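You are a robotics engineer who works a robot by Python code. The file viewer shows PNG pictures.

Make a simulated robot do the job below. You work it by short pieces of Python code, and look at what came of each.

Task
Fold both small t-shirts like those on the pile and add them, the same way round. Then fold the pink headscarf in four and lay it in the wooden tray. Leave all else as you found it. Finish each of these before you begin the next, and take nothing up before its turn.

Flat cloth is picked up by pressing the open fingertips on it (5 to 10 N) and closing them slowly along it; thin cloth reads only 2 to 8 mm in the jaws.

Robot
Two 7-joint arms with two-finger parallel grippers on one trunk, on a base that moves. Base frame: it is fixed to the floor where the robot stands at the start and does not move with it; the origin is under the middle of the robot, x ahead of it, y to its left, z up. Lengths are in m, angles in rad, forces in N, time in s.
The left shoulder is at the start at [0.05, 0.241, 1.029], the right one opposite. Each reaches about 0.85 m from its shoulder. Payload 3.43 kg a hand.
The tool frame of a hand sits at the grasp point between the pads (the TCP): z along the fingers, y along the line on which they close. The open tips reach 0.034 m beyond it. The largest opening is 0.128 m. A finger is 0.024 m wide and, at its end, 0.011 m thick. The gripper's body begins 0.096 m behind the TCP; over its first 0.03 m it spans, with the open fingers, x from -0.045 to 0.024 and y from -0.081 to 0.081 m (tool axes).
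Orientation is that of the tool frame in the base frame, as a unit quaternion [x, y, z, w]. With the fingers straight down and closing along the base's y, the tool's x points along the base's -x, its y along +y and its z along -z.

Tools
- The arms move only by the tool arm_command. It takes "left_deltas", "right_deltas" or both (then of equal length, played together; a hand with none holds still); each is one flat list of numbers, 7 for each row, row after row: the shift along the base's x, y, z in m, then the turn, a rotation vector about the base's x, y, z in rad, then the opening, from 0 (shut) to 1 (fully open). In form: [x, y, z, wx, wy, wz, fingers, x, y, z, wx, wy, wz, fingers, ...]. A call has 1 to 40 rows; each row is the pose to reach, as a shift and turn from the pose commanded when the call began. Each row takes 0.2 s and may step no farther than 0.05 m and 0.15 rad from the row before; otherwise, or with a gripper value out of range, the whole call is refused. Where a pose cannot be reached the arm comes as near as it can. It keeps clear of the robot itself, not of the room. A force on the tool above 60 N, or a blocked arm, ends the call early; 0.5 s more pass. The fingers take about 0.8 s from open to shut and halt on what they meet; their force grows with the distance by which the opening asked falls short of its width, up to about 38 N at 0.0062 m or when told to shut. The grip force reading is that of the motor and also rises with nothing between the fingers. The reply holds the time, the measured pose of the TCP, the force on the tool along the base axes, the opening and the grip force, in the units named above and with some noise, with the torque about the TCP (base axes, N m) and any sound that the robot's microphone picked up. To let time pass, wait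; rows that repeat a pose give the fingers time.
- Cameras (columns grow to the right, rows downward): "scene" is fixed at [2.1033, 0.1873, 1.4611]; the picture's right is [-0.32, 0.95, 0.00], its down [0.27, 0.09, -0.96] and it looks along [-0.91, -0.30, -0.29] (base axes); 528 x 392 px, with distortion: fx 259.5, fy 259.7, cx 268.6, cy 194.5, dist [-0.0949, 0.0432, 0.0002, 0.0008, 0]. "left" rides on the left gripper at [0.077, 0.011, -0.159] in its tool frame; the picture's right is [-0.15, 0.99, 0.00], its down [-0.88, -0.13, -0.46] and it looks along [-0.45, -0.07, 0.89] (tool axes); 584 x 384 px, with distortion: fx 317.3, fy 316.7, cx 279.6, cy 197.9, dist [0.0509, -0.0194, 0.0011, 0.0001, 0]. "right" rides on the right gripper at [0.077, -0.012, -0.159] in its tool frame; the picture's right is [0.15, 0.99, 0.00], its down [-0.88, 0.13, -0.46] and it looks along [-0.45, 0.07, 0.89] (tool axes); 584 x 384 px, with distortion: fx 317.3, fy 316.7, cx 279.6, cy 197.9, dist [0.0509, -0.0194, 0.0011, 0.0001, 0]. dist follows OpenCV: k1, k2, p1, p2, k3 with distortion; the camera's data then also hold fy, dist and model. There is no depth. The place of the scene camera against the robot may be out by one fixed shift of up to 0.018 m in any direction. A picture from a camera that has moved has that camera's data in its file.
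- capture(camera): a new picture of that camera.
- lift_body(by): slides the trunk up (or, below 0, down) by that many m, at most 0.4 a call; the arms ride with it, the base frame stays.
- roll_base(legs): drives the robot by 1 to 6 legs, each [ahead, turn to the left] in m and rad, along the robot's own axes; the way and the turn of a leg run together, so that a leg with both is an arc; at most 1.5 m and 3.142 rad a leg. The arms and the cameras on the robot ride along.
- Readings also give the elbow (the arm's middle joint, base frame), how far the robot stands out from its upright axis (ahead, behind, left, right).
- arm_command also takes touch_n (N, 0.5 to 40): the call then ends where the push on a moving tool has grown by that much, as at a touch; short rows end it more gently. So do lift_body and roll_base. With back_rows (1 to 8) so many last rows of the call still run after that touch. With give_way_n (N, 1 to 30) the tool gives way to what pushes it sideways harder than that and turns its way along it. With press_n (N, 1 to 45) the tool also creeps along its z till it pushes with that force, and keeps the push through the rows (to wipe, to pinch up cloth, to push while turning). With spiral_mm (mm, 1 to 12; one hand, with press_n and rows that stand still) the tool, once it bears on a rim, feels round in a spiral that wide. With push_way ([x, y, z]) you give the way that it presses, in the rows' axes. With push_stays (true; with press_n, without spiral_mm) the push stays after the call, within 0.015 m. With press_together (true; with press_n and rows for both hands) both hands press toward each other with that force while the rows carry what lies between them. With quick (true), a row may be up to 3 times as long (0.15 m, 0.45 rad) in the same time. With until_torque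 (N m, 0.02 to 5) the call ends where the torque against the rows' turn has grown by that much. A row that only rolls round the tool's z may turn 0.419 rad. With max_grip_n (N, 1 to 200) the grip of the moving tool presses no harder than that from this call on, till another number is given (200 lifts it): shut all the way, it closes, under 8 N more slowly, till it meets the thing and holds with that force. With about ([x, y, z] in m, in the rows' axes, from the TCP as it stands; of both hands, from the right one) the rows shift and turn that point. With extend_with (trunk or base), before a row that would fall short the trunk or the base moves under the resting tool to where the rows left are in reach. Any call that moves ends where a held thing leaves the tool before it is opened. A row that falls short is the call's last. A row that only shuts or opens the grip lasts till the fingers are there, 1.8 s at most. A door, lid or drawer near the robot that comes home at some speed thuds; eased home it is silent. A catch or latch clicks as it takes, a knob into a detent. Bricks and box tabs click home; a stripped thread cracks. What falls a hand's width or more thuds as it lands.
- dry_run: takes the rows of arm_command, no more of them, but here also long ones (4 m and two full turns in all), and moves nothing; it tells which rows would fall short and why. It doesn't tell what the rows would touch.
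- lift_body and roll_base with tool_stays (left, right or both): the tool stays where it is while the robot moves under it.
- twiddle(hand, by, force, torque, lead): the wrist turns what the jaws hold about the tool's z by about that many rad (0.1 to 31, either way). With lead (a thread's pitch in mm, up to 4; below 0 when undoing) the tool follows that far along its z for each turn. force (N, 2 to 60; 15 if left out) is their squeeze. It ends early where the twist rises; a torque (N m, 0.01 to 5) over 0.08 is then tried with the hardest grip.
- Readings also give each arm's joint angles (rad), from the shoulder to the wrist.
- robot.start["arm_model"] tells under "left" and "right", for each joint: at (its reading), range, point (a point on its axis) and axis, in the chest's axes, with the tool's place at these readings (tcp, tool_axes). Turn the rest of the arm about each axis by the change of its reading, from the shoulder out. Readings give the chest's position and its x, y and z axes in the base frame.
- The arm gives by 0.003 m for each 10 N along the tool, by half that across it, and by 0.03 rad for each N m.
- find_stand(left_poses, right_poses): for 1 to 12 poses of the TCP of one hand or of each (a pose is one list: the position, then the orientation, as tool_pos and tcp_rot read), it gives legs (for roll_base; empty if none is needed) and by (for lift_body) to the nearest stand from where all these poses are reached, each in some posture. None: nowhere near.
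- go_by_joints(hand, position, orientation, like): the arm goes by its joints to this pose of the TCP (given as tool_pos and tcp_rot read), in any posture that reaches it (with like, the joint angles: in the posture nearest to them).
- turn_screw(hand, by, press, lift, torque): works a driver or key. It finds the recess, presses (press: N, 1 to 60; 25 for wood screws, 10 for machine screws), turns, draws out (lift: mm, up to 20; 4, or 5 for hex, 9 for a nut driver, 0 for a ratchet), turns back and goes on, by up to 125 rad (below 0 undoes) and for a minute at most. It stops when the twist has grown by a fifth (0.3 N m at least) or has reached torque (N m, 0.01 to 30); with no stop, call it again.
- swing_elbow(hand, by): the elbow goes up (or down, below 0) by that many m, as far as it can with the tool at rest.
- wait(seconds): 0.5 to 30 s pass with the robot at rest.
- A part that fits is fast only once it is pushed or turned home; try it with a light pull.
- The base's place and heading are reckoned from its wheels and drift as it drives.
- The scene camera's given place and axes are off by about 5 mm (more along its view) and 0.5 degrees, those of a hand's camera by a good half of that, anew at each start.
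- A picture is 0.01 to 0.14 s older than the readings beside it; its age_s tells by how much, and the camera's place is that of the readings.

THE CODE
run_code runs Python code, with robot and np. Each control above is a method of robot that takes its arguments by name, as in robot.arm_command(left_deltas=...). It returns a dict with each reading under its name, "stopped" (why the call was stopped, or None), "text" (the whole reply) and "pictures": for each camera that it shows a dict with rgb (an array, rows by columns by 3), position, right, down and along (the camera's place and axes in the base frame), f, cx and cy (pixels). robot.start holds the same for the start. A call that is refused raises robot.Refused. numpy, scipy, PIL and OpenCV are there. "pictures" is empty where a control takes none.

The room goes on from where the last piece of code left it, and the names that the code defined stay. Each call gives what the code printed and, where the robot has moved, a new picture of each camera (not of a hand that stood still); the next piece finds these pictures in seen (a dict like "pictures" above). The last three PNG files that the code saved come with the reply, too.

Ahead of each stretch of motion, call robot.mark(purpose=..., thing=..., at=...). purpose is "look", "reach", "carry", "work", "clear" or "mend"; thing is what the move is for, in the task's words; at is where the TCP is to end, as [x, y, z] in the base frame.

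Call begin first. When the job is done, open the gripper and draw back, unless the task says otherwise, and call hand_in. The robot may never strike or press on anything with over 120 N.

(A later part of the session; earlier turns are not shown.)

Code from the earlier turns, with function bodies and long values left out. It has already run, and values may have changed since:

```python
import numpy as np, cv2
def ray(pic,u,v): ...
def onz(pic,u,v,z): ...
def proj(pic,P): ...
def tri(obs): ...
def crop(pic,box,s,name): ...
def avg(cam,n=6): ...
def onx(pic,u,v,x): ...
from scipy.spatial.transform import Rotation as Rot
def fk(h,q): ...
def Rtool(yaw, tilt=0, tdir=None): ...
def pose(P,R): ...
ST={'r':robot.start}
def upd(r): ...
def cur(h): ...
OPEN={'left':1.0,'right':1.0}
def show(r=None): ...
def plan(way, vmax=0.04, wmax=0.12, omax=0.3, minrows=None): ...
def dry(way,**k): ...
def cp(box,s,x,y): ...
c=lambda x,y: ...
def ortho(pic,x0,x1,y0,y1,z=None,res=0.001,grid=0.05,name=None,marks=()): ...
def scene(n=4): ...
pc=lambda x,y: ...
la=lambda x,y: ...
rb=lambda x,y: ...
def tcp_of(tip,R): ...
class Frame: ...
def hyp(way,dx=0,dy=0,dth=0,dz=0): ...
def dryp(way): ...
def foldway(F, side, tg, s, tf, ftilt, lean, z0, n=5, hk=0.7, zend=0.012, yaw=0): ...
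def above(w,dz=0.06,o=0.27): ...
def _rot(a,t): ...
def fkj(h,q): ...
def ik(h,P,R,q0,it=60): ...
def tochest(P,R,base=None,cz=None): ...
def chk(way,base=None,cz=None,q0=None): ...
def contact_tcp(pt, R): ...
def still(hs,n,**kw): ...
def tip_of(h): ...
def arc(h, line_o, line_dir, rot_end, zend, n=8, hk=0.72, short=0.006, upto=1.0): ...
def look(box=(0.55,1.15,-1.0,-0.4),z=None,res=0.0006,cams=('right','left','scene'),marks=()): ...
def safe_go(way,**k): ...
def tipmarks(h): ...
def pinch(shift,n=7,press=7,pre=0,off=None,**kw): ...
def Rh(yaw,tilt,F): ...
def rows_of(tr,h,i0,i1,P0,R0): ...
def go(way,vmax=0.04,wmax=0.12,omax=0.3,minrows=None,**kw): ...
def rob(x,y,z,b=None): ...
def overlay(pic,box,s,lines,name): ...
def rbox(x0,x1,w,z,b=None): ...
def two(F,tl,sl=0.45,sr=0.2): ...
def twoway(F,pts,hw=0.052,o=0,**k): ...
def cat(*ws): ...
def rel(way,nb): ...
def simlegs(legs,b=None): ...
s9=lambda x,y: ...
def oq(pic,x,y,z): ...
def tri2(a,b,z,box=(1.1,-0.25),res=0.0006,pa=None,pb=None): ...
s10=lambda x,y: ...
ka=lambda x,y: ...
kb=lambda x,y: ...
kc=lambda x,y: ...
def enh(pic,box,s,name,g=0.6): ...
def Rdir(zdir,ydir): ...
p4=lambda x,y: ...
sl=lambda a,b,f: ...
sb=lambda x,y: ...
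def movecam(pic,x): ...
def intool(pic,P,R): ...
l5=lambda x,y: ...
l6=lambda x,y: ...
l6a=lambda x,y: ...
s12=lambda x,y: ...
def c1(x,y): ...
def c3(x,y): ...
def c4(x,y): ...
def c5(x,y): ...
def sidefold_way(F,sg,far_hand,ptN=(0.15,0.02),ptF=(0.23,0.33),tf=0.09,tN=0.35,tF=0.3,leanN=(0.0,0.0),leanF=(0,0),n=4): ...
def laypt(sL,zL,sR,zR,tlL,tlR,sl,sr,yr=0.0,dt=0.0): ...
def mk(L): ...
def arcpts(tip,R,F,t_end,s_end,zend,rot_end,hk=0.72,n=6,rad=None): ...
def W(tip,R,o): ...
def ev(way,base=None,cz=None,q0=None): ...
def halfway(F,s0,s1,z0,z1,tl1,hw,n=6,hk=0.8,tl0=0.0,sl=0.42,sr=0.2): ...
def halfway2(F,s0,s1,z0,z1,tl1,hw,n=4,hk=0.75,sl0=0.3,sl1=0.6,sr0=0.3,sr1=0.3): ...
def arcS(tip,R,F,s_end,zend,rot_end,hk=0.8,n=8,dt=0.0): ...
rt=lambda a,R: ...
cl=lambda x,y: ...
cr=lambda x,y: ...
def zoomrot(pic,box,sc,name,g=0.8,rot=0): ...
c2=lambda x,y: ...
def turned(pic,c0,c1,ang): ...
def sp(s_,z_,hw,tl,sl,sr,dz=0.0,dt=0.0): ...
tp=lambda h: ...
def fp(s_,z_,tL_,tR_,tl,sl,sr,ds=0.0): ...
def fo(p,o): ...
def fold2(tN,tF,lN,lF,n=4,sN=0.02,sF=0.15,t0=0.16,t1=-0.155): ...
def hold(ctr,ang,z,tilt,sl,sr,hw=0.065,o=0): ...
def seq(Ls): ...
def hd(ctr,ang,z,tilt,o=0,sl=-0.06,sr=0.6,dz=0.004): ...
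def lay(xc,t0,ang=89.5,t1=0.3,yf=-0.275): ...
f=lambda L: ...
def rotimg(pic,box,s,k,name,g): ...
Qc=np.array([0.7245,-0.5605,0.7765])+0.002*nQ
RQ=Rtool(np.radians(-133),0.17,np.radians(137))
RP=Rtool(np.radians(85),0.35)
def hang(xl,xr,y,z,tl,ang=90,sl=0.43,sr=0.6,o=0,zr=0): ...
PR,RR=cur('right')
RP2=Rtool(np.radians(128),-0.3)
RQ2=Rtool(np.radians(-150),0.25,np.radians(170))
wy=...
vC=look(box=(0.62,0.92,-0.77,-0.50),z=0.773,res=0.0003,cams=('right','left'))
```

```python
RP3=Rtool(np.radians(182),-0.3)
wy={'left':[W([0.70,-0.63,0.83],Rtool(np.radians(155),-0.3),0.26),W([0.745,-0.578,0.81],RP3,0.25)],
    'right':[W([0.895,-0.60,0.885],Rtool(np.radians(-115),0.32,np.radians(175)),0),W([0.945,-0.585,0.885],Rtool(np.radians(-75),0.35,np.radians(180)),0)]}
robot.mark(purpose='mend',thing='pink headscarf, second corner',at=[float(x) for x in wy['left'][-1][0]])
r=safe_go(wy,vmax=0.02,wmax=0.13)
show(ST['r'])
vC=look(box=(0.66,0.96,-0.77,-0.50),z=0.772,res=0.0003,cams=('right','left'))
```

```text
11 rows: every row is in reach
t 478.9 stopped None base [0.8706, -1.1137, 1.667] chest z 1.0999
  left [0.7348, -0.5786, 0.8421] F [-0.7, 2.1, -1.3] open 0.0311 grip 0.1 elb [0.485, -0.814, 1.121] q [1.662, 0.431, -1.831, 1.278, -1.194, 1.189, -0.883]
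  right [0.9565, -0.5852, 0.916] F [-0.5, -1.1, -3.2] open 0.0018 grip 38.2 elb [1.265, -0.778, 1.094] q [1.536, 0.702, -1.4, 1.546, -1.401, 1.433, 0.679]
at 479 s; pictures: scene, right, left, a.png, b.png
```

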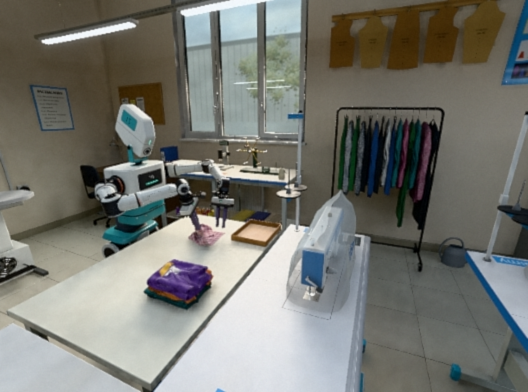

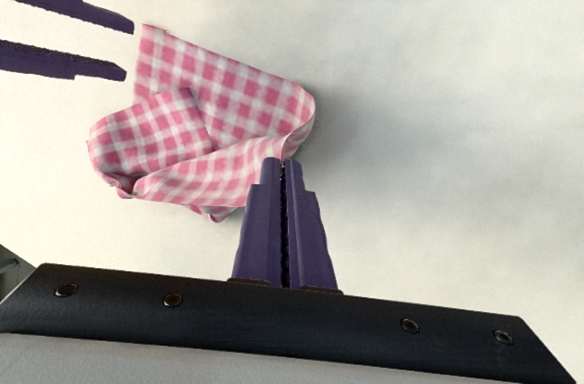

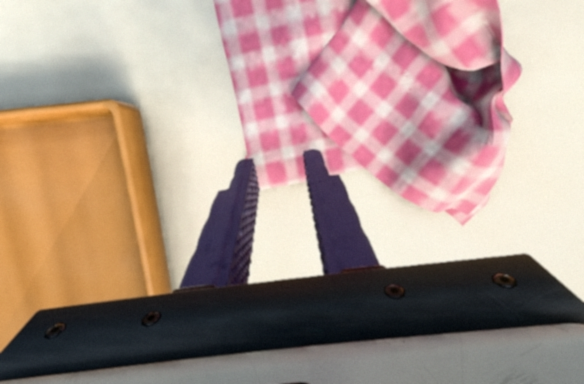

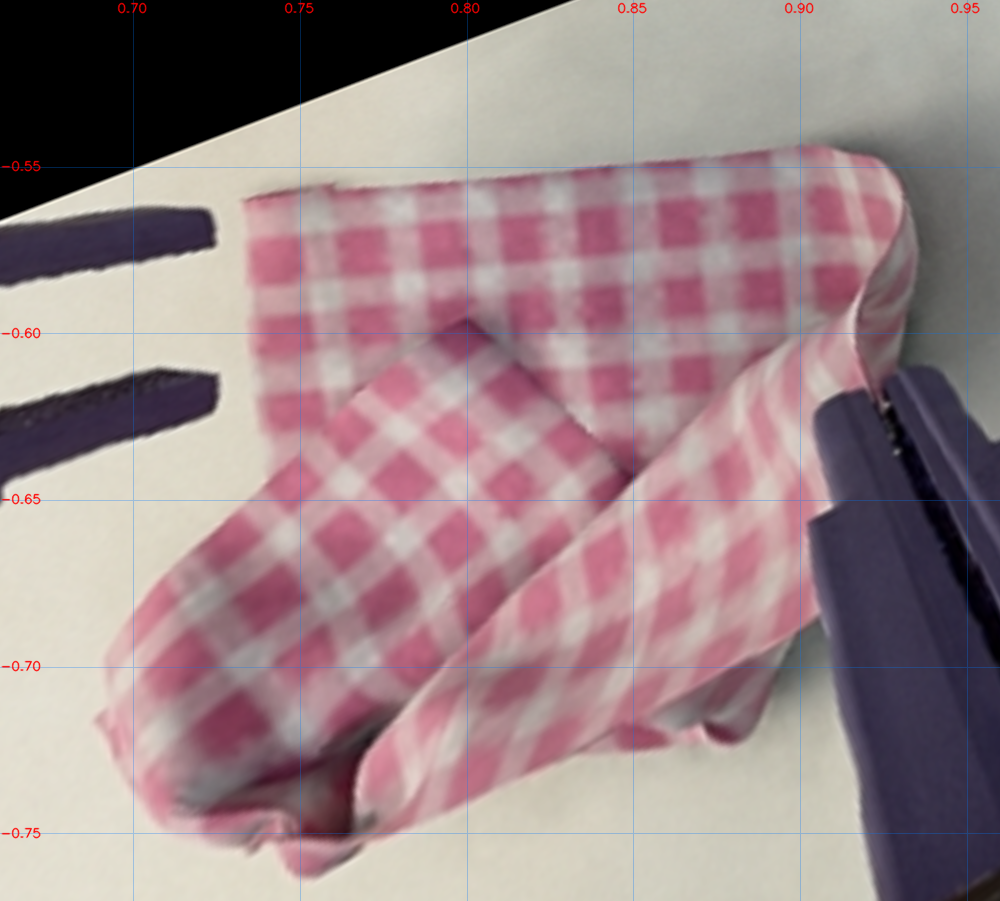

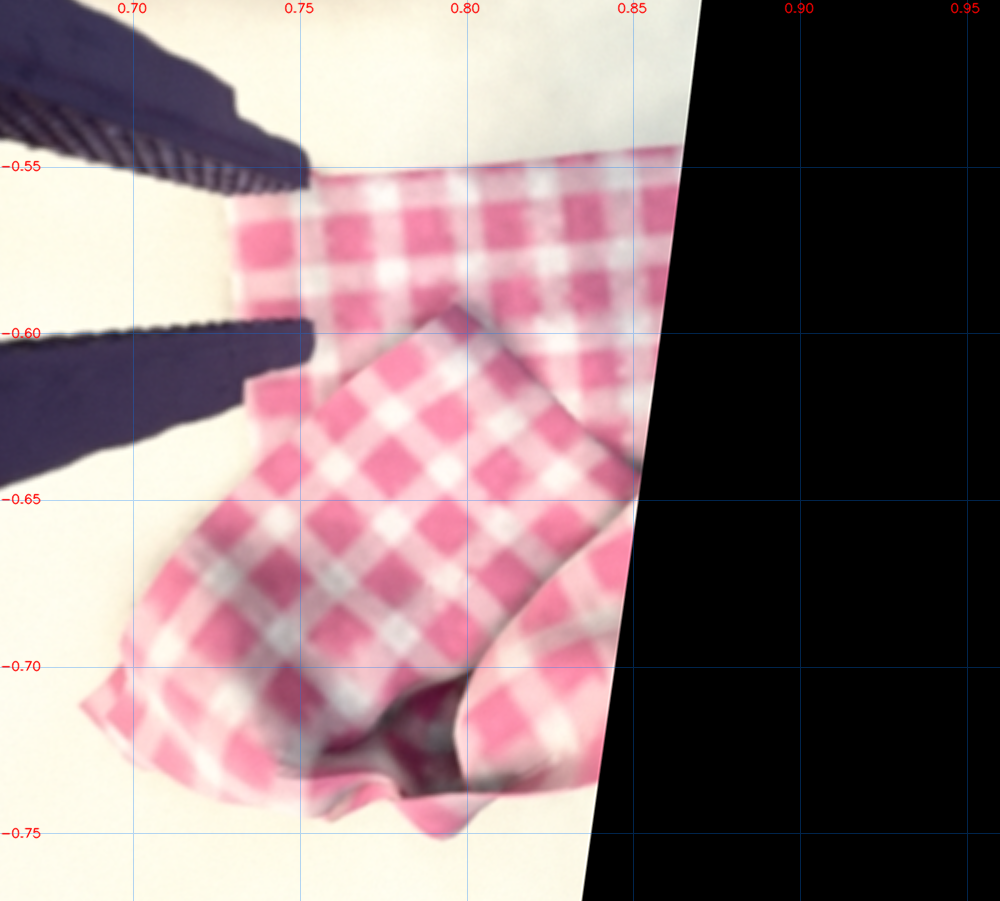

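```python
wy={'left':[W([0.7485,-0.5755,0.792],RP3,0.25)]}
robot.mark(purpose='mend',thing='pink headscarf, second corner',at=[float(x) for x in wy['left'][-1][0]+[0,0,-0.018]])
r=go(wy,vmax=0.015)
r=pinch({'left':[0,-0.008,0]},n=8,press=8,pre=4,off={'left':[0,0,-0.012]})
show(ST['r']); print(tip_of('left'))
vC=look(box=(0.66,0.96,-0.77,-0.50),z=0.772,res=0.0003,cams=('right','left'))
```

```text
t 482.9 stopped None base [0.8706, -1.1137, 1.667] chest z 1.0999
  left [0.7389, -0.5818, 0.8076] F [-0.1, 2.1, 7.9] open 0.0 grip 3.1 elb [0.483, -0.815, 1.103] q [1.6, 0.438, -1.847, 1.3, -1.241, 1.103, -0.862]
  right [0.9568, -0.5855, 0.917] F [-0.1, -1.2, -3.6] open 0.0018 grip 37.9 elb [1.264, -0.778, 1.095] q [1.536, 0.7, -1.4, 1.545, -1.398, 1.436, 0.672]
[ 0.7492 -0.5809  0.7752]
at 483 s; pictures: scene, left, a.png, b.png
```

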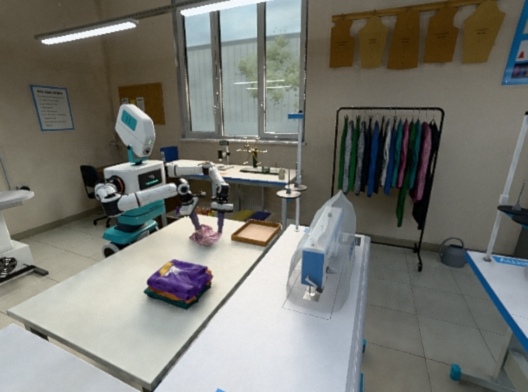

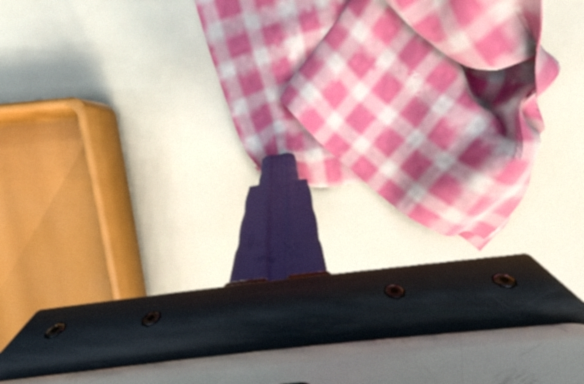

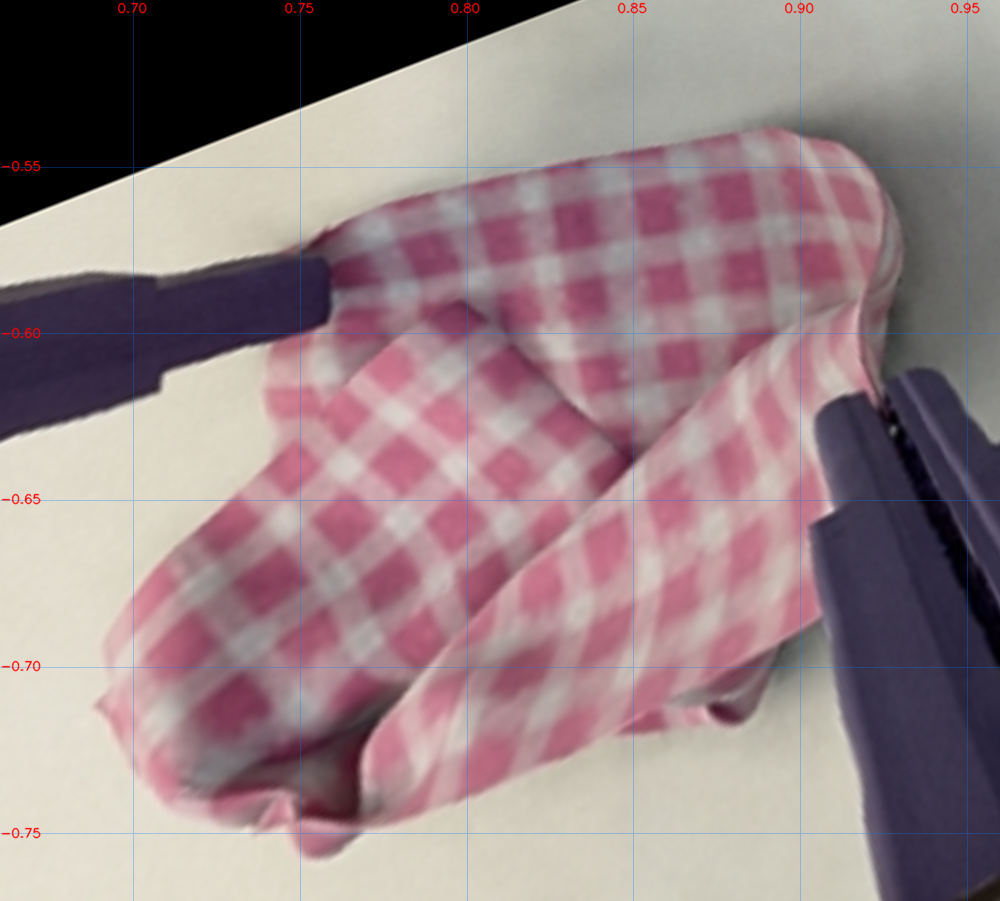

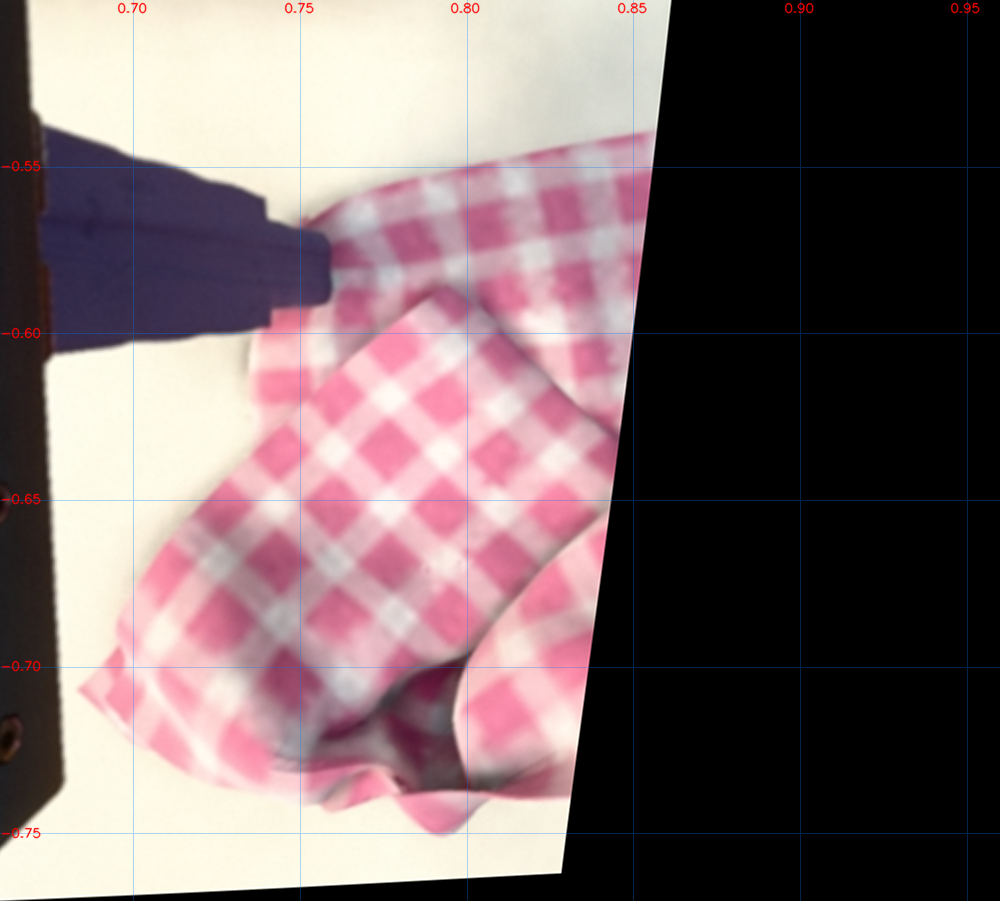

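```python
PL,RL=cur('left')
robot.mark(purpose='mend',thing='pink headscarf, second corner: grip anew',at=[float(x) for x in PL+[0,0.003,0.025]])
r=go({'left':[(PL+[0,0,0.013],RL,0.0),(PL+[0,0.003,0.025],RL,0.32)]},vmax=0.013,omax=0.17)
show(ST['r'])
vC=look(box=(0.69,0.83,-0.64,-0.52),z=0.772,res=0.00015,cams=('right','left'))
```

```text
t 484.0 stopped None base [0.8706, -1.1137, 1.667] chest z 1.0999
  left [0.7387, -0.5806, 0.8287] F [-0.9, 1.1, -0.8] open 0.0409 grip 0.1 elb [0.484, -0.815, 1.113] q [1.634, 0.436, -1.829, 1.297, -1.223, 1.152, -0.862]
  right [0.9566, -0.585, 0.9166] F [-0.2, -1.6, -3.6] open 0.0018 grip 37.7 elb [1.264, -0.778, 1.095] q [1.536, 0.7, -1.4, 1.543, -1.398, 1.436, 0.672]
at 484 s; pictures: scene, left, a.png, b.png
```

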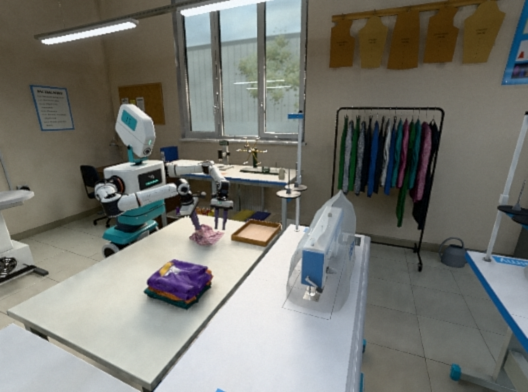

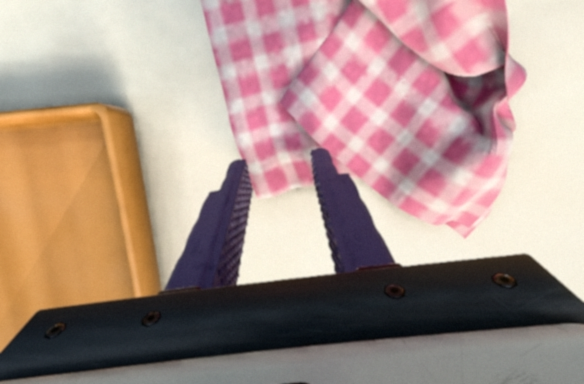

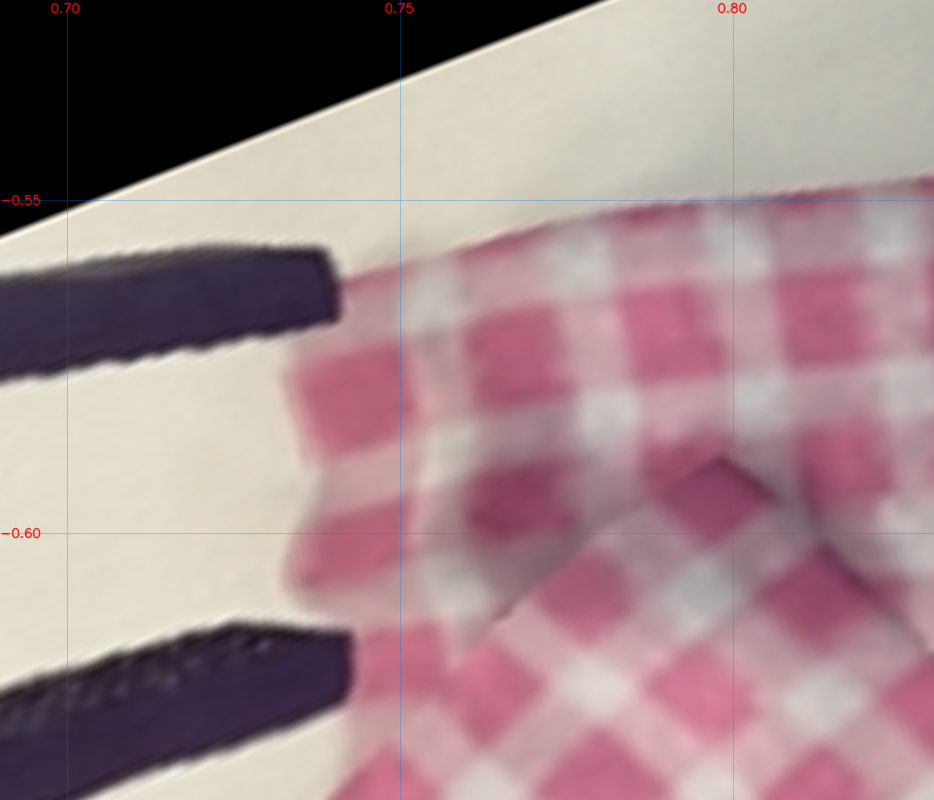

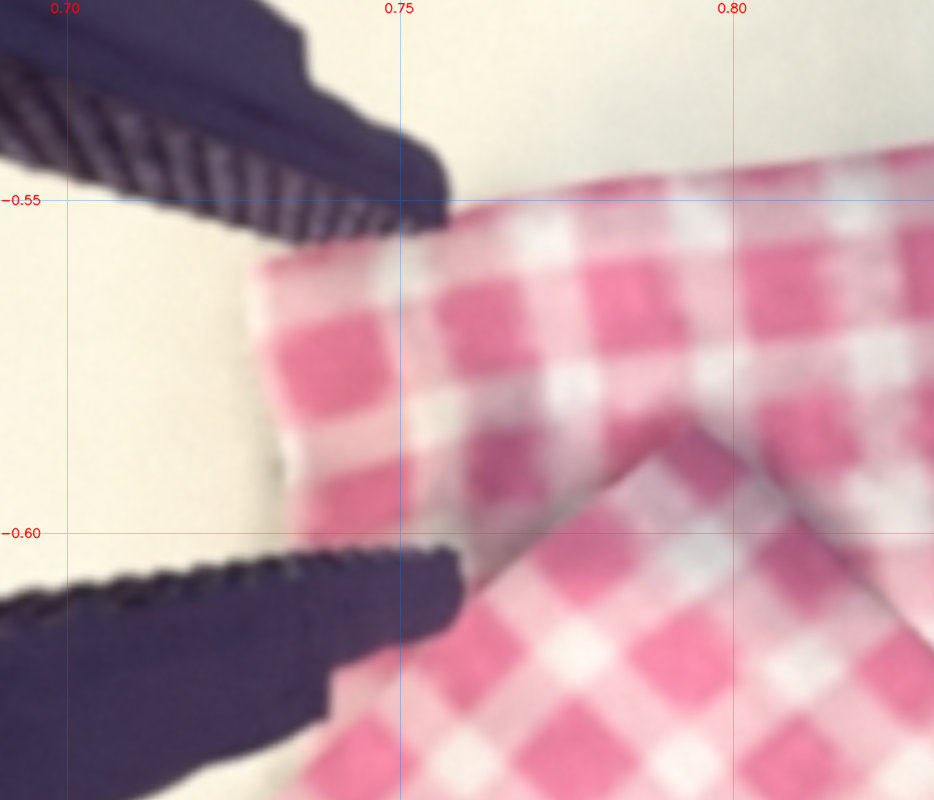

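```python
RP4=Rtool(np.radians(190),-0.25)
wy={'left':[W([0.7475,-0.5805,0.786],RP4,0.33)]}
robot.mark(purpose='mend',thing='pink headscarf, second corner: grip anew',at=[float(x) for x in wy['left'][-1][0]+[0,0,-0.012]])
r=go(wy,vmax=0.01)
r=pinch({'left':[0,0,0]},n=10,press=8,pre=4,off={'left':[0,0,-0.007]})
show(ST['r']); print(tip_of('left'))
vC=look(box=(0.69,0.83,-0.64,-0.52),z=0.772,res=0.00015,cams=('right','left'))
```

```text
t 489.7 stopped stopped in row 13 (left hand): the held thing left the tool; the commanded pose is now the measured one base [0.8706, -1.1137, 1.667] chest z 1.0998
  left [0.7392, -0.5812, 0.8077] F [0.0, 0.6, 0.7] open 0.0035 grip 0.3 elb [0.49, -0.812, 1.111] q [1.63, 0.414, -1.878, 1.323, -1.29, 1.105, -0.665]
  right [0.9566, -0.585, 0.9166] F [-0.6, -1.4, -2.8] open 0.0018 grip 38.5 elb [1.264, -0.778, 1.095] q [1.536, 0.7, -1.4, 1.543, -1.398, 1.436, 0.672]
[ 0.7475 -0.5796  0.7748]
at 490 s; pictures: scene, left, a.png, b.png
```

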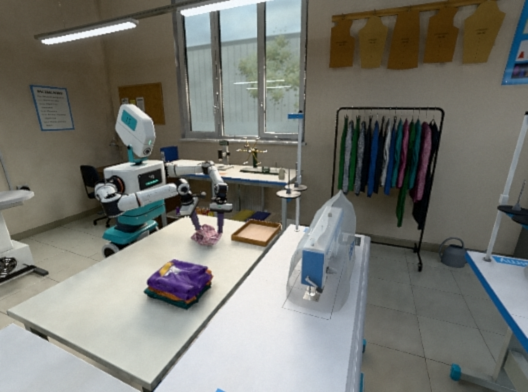

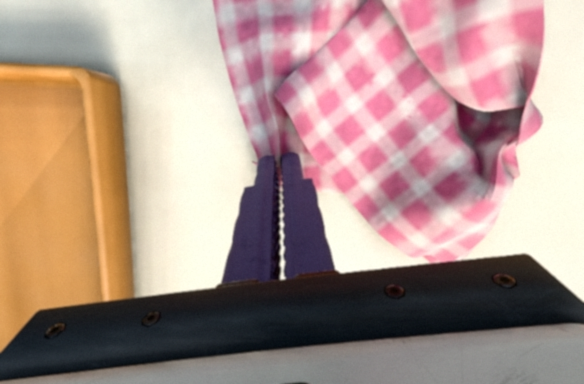

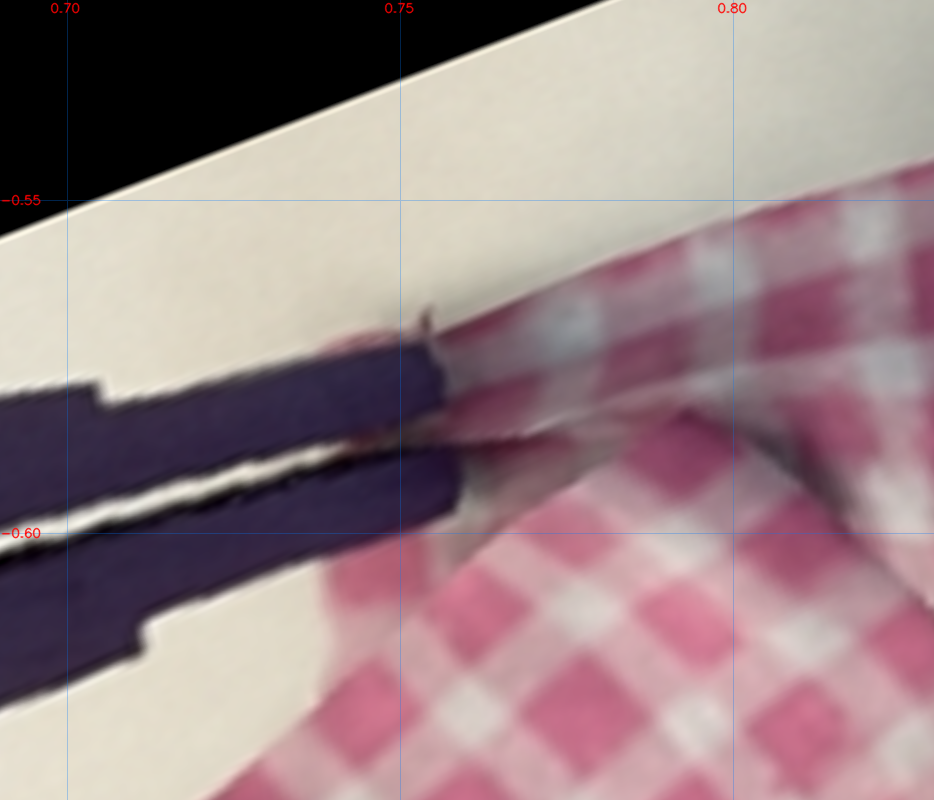

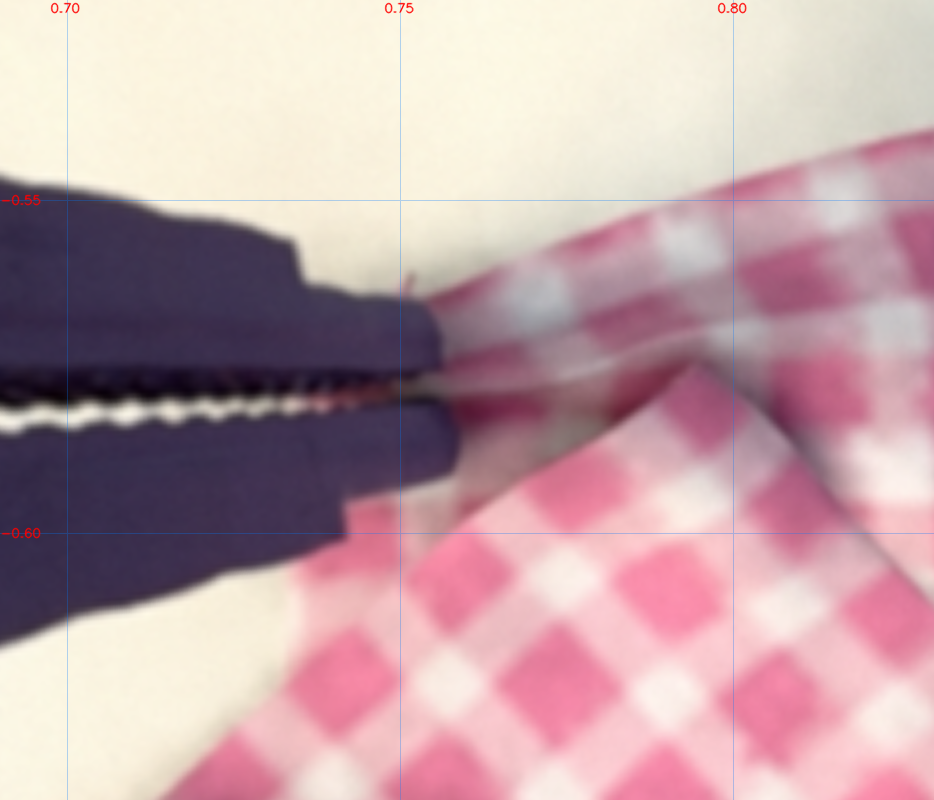

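```python
OPEN['left']=0.0
r=still(['left'],3); show(r)
enh(avg('left',4),(220,100,340,240),7,'a.png',g=1.0)
```

```text
t 490.8 stopped None base [0.8706, -1.1137, 1.667] chest z 1.0999
  left [0.7391, -0.5812, 0.8076] F [-0.1, 0.6, 2.2] open 0.0021 grip 38.3 elb [0.49, -0.812, 1.111] q [1.63, 0.414, -1.878, 1.323, -1.292, 1.105, -0.665]
  right [0.9566, -0.5851, 0.9165] F [-0.5, -1.4, -3.0] open 0.0018 grip 38.1 elb [1.264, -0.778, 1.095] q [1.536, 0.7, -1.4, 1.543, -1.398, 1.436, 0.672]
at 491 s; pictures: scene, a.png
```

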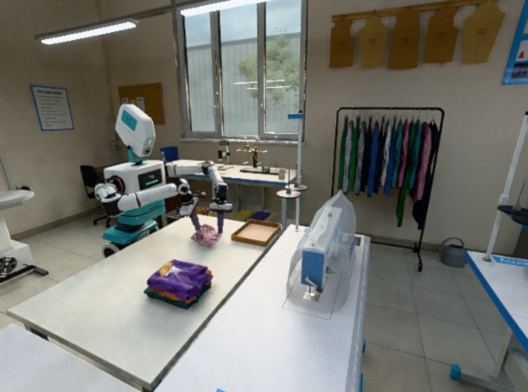

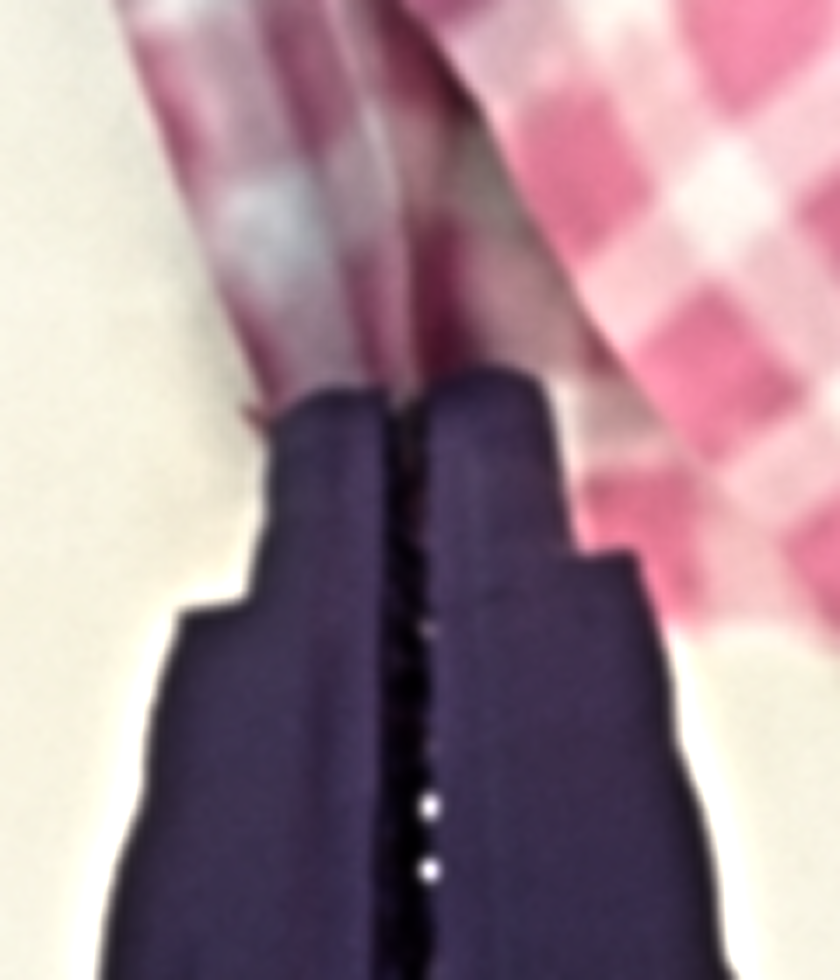

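```python
def hg(y,z,tl,xl=0.662,xr=0.978,dz=0.033,dy=0.0,o=0,sl=0.28,sr=0.55,yr=0):
    RL_=Rot.from_rotvec([tl,0,0])*Rtool(np.radians(180),-sl); RR_=Rot.from_rotvec([tl,0,0])*Rtool(np.radians(yr),-sr)
    return {'left':W([xl,y-dy,z-dz],RL_,o),'right':W([xr,y,z],RR_,o)}
wy=seq([hg(-0.585,0.93,0.05,xl=0.72,xr=0.96,dz=0.06,yr=-45,sr=0.4),hg(-0.58,1.03,0.2,xl=0.68,xr=0.975,dz=0.04,yr=-12,sr=0.5),hg(-0.575,1.10,0.3),hg(-0.57,1.155,0.35)])
robot.mark(purpose='mend',thing='pink headscarf, hang it open',at=[float(x) for x in wy['right'][-1][0]])
r=safe_go(wy,vmax=[0.025,0.028,0.025,0.018],wmax=0.13)
show(ST['r']); print(tip_of('left'),tip_of('right'))
S=scene(12); enh(S,(150,135,260,255),8,'a.png',g=0.9)
```

```text
17 rows: every row is in reach
t 494.7 stopped None base [0.8706, -1.1137, 1.667] chest z 1.0998
  left [0.6566, -0.5819, 1.1535] F [10.5, 1.6, 1.0] open 0.0021 grip 38.0 elb [0.438, -0.886, 1.24] q [2.136, 0.628, -1.595, 1.302, -1.157, 1.532, -0.97]
  right [0.9912, -0.5806, 1.1821] F [-10.7, 0.2, -2.6] open 0.0018 grip 37.9 elb [1.288, -0.806, 1.18] q [1.883, 0.78, -1.126, 1.468, -1.264, 1.6, -0.733]
[ 0.6664 -0.5709  1.1229] [ 0.973 -0.571  1.155]
at 495 s; pictures: scene, right, left, a.png
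```

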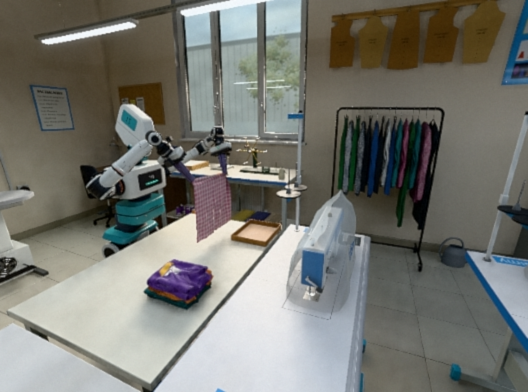

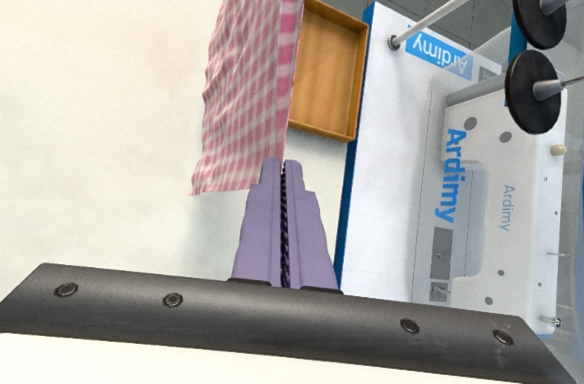

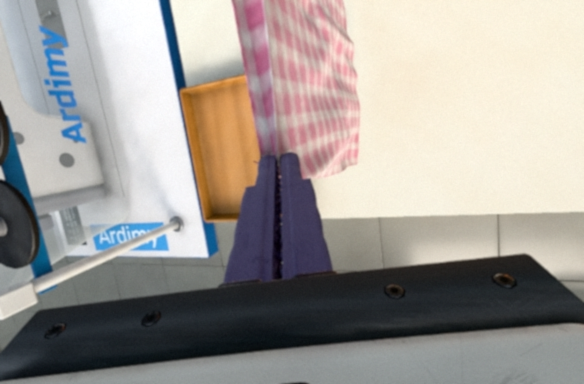

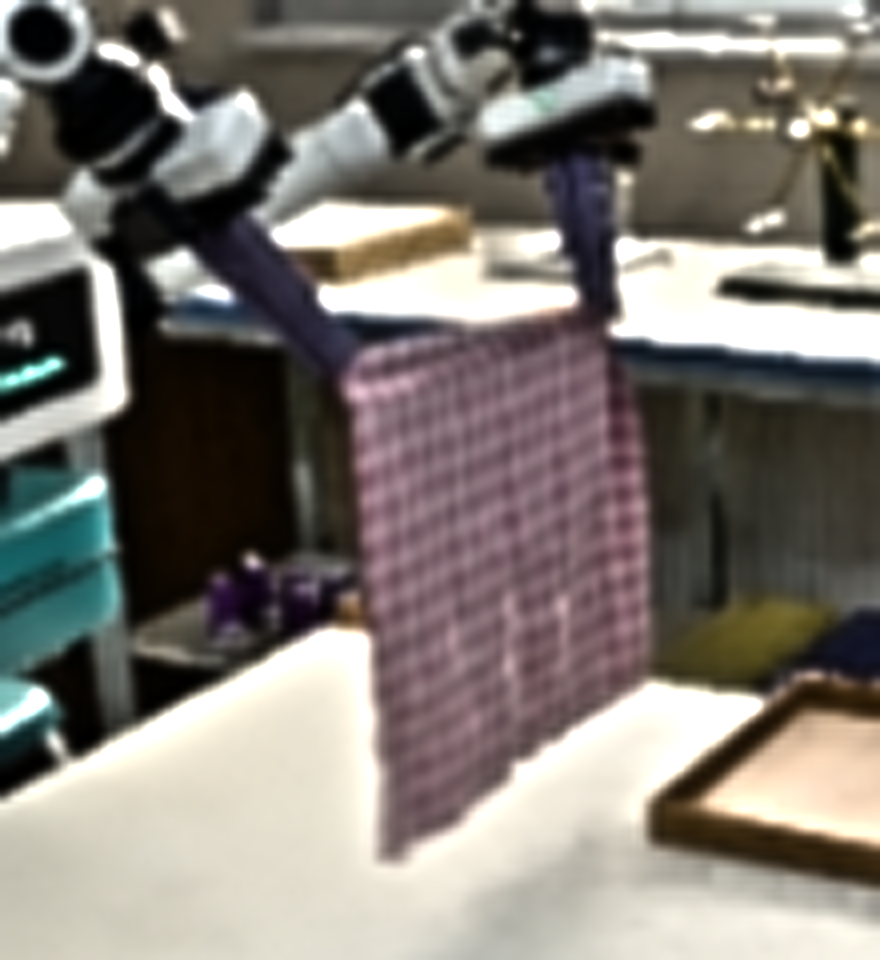

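```python
robot.mark(purpose='mend',thing='pink headscarf, ease the pull',at=[float(x) for x in cur('right')[0]+[-0.003,0,0]])
r=upd(robot.arm_command(left_deltas=[0.008,0,0,0,0,0,0]*2,right_deltas=[-0.008,0,0,0,0,0,0]*2)); show(r); print(tip_of('left'),tip_of('right'))
S=scene(12); L=avg('left',4); Rr=avg('right',4)
enh(S,(150,135,260,255),8,'a.png',g=0.9); enh(L,(220,0,380,220),5,'b.png',g=1.2); enh(Rr,(170,0,330,220),5,'c.png',g=1.0)
print((proj(S,tip_of('left'))+0.5-[150,135])*8,(proj(S,tip_of('right'))+0.5-[150,135])*8)
```

```text
t 495.7 stopped None base [0.8706, -1.1137, 1.667] chest z 1.0999
  left [0.6605, -0.5812, 1.1526] F [2.4, 0.7, 1.0] open 0.0021 grip 38.3 elb [0.442, -0.886, 1.245] q [2.154, 0.613, -1.628, 1.3, -1.147, 1.522, -0.96]
  right [0.9873, -0.5803, 1.1826] F [-3.6, 0.2, -1.8] open 0.0018 grip 37.7 elb [1.285, -0.805, 1.182] q [1.892, 0.768, -1.133, 1.47, -1.279, 1.604, -0.714]
[ 0.6699 -0.5702  1.1218] [ 0.9696 -0.5704  1.1553]
[[578.7835 315.0783]] [[338.7608 358.309 ]]
at 496 s; pictures: scene, right, left, a.png, b.png, c.png
```

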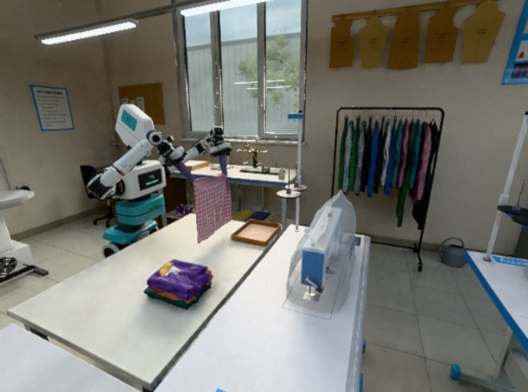

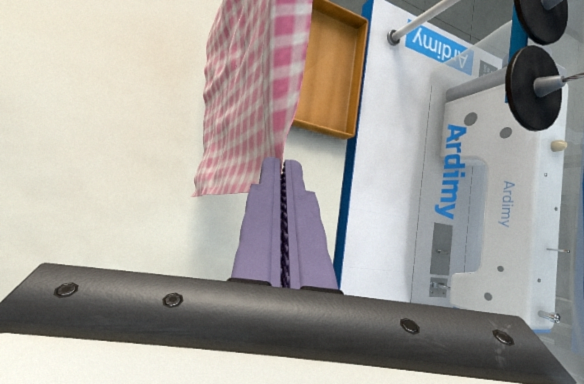

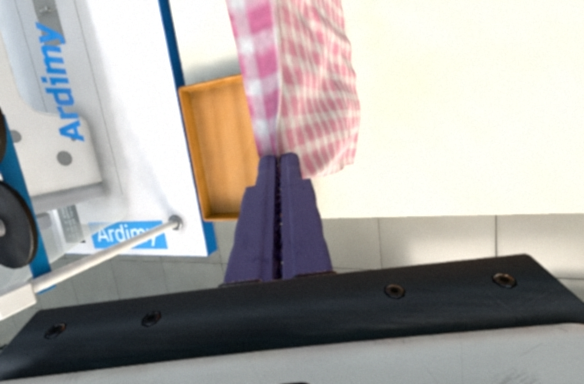

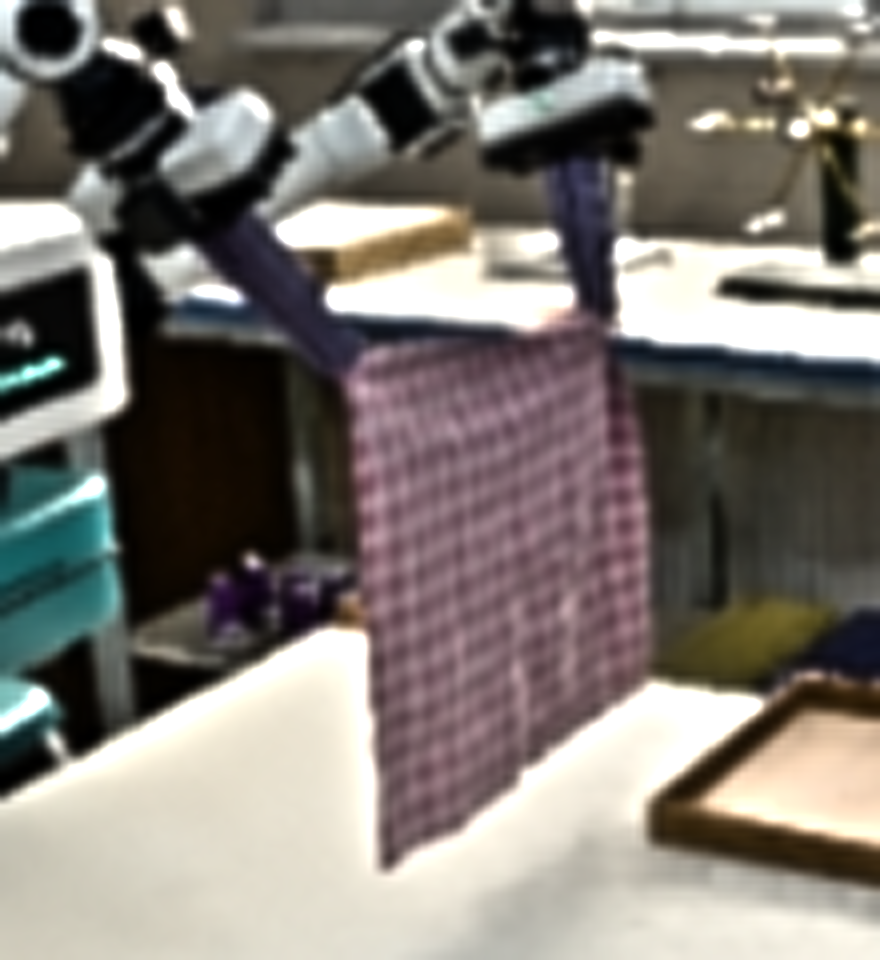

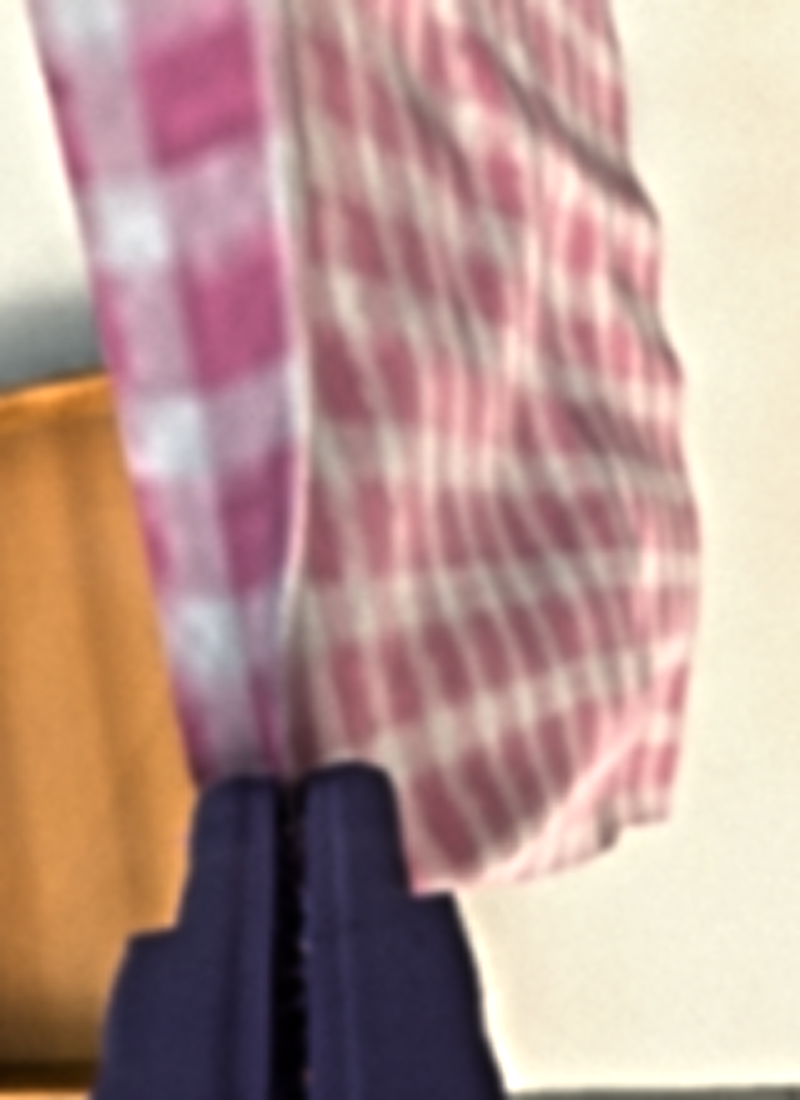

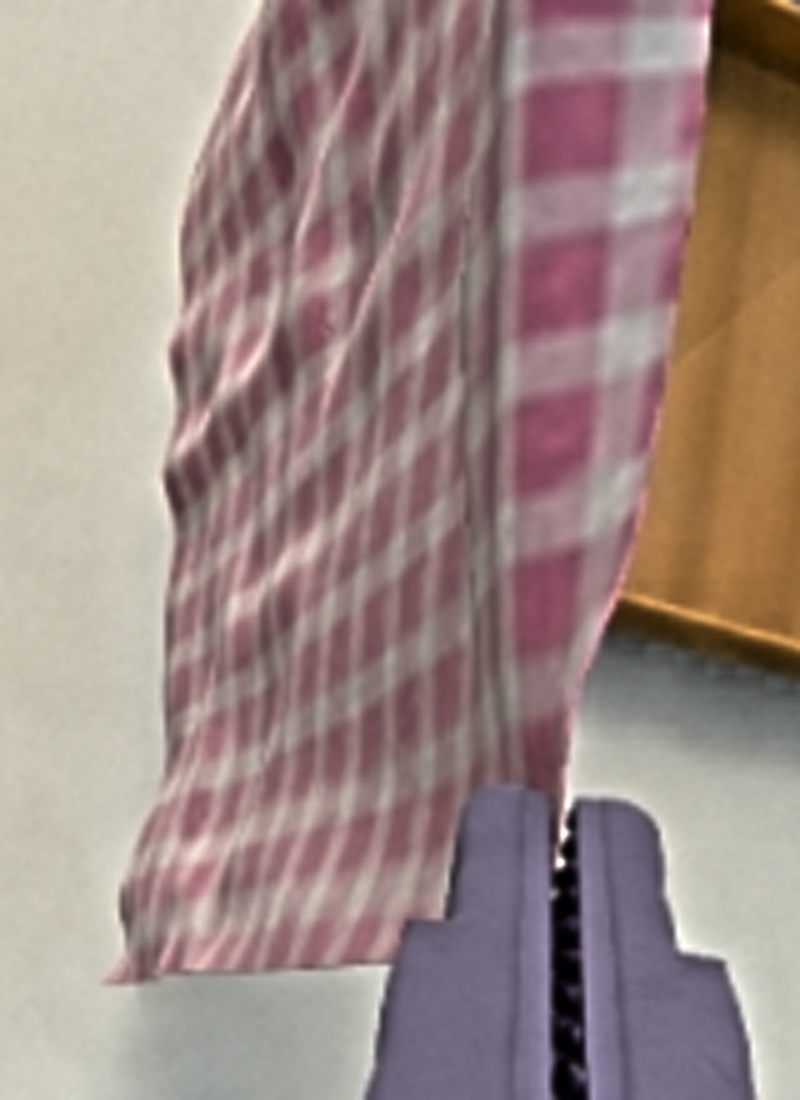

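```python
print('RB',tri([(S,150+385/8-2.4,135+872/8-2.6),(Rr,190.5,195.9)]))
print('LB',tri([(S,150+655/8-2.6,135+680/8-2.6),(L,353.1,163.5)]))
def hg2(y,z,tl,dy,dz,**k): return hg(y,z,tl,xl=0.671,xr=0.968,dz=dz,dy=dy,**k)
wl=seq([hg2(-0.565,1.11,0.35,0,0.033),hg2(-0.60,1.075,0.35,0,0.033),hg2(-0.68,0.995,0.3,0,0.033),hg2(-0.765,0.915,0.15,0,0.033)])
wf=seq([hg2(-0.70,0.905,0.0,0.01,0.03),hg2(-0.63,0.87,-0.05,0.022,0.022,sr=0.45,yr=-12),hg2(-0.585,0.81,-0.05,0.032,0.008,sr=0.35,yr=-22)])
ww={h:wl[h]+wf[h] for h in wl}
chk(ww); r=dry(ww)
```

```text
RB (array([ 0.9796, -0.5744,  0.8139]), [array([-0.,  0.]), array([ 0. , -0.1])])
LB (array([ 0.6324, -0.5609,  0.8233]), [array([-0.9,  0.3]), array([-3.3,  2.6])])
0  l e=0.000 mg=0.58(j6) q=[ 2.1  0.7 -1.7  1.4 -1.2  1.4 -0.9] r e=0.000 mg=0.50(j6) q=[ 1.8  0.8 -1.2  1.6 -1.3  1.5 -0.7] d=0.326
1  l e=0.000 mg=0.66(j6) q=[ 2.1  0.8 -1.7  1.7 -1.2  1.4 -0.8] r e=0.000 mg=0.57(j6) q=[ 1.7  0.9 -1.1  1.8 -1.3  1.4 -0.6] d=0.326
2  l e=0.000 mg=0.46(j4) q=[ 2.   1.  -1.7  2.1 -1.3  1.2 -0.6] r e=0.000 mg=0.32(j4) q=[ 1.6  1.1 -1.2  2.2 -1.3  1.3 -0.5] d=0.326
3  l e=0.000 mg=0.22(j4) q=[ 1.9  1.1 -1.8  2.3 -1.4  1.2 -0.5] r e=0.000 mg=0.07(j4) q=[ 1.4  1.3 -1.3  2.4 -1.4  1.2 -0.3] d=0.325
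4  l e=0.000 mg=0.58(j4) q=[ 1.9  0.9 -1.8  1.9 -1.2  1.3 -0.7] r e=0.000 mg=0.43(j4) q=[ 1.4  1.1 -1.3  2.1 -1.3  1.3 -0.5] d=0.325
5  l e=0.000 mg=0.71(j3) q=[ 1.8  0.7 -1.9  1.6 -1.2  1.3 -0.9] r e=0.000 mg=0.66(j4) q=[ 1.4  0.9 -1.4  1.8 -1.4  1.3 -0.4] d=0.322
6  l e=0.000 mg=0.70(j3) q=[ 1.7  0.6 -1.9  1.4 -1.2  1.2 -1. ] r e=0.000 mg=0.74(j6) q=[ 1.4  0.8 -1.5  1.7 -1.6  1.3 -0.2] d=0.318
15 rows: every row is in reach
at 499 s; pictures: scene
```

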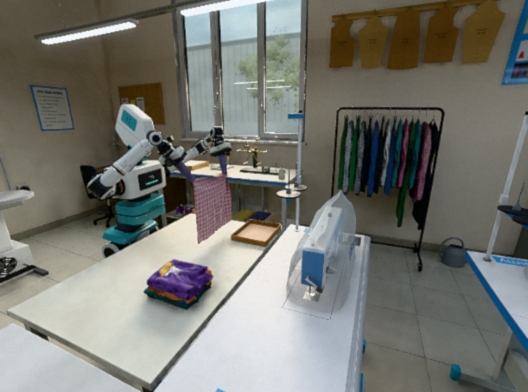

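```python
wl=seq([hg2(-0.566,1.113,0.35,0,0.04),hg2(-0.605,1.078,0.33,0,0.04),hg2(-0.685,1.0,0.2,0,0.04),hg2(-0.765,0.925,-0.03,0,0.04)])
robot.mark(purpose='work',thing='pink headscarf, lay out for the first fold',at=[float(x) for x in wl['right'][-1][0]])
r=safe_go(wl,vmax=[0.018,0.022,0.026,0.022])
show(ST['r']); print(tip_of('left'),tip_of('right'))
vD=look(box=(0.58,1.04,-0.82,-0.50),z=0.772,res=0.0005,cams=('right','left'))
S=scene(12); enh(S,(150,175,260,265),9,'c.png',g=0.9)
```

```text
15 rows: every row is in reach
t 503.0 stopped None base [0.8707, -1.1137, 1.667] chest z 1.1001
  left [0.6617, -0.7637, 0.9169] F [1.1, 1.8, 1.2] open 0.0018 grip 38.4 elb [0.359, -0.941, 1.158] q [1.92, 0.997, -1.827, 2.105, -1.208, 1.295, -0.62]
  right [0.9865, -0.764, 0.9532] F [-1.6, -0.7, -1.9] open 0.0018 grip 37.7 elb [1.374, -0.889, 1.093] q [1.463, 1.206, -1.241, 2.283, -1.216, 1.267, -0.396]
[ 0.671  -0.7646  0.8842] [ 0.9687 -0.7648  0.9242]
at 503 s; pictures: scene, right, left, a.png, b.png, c.png
```

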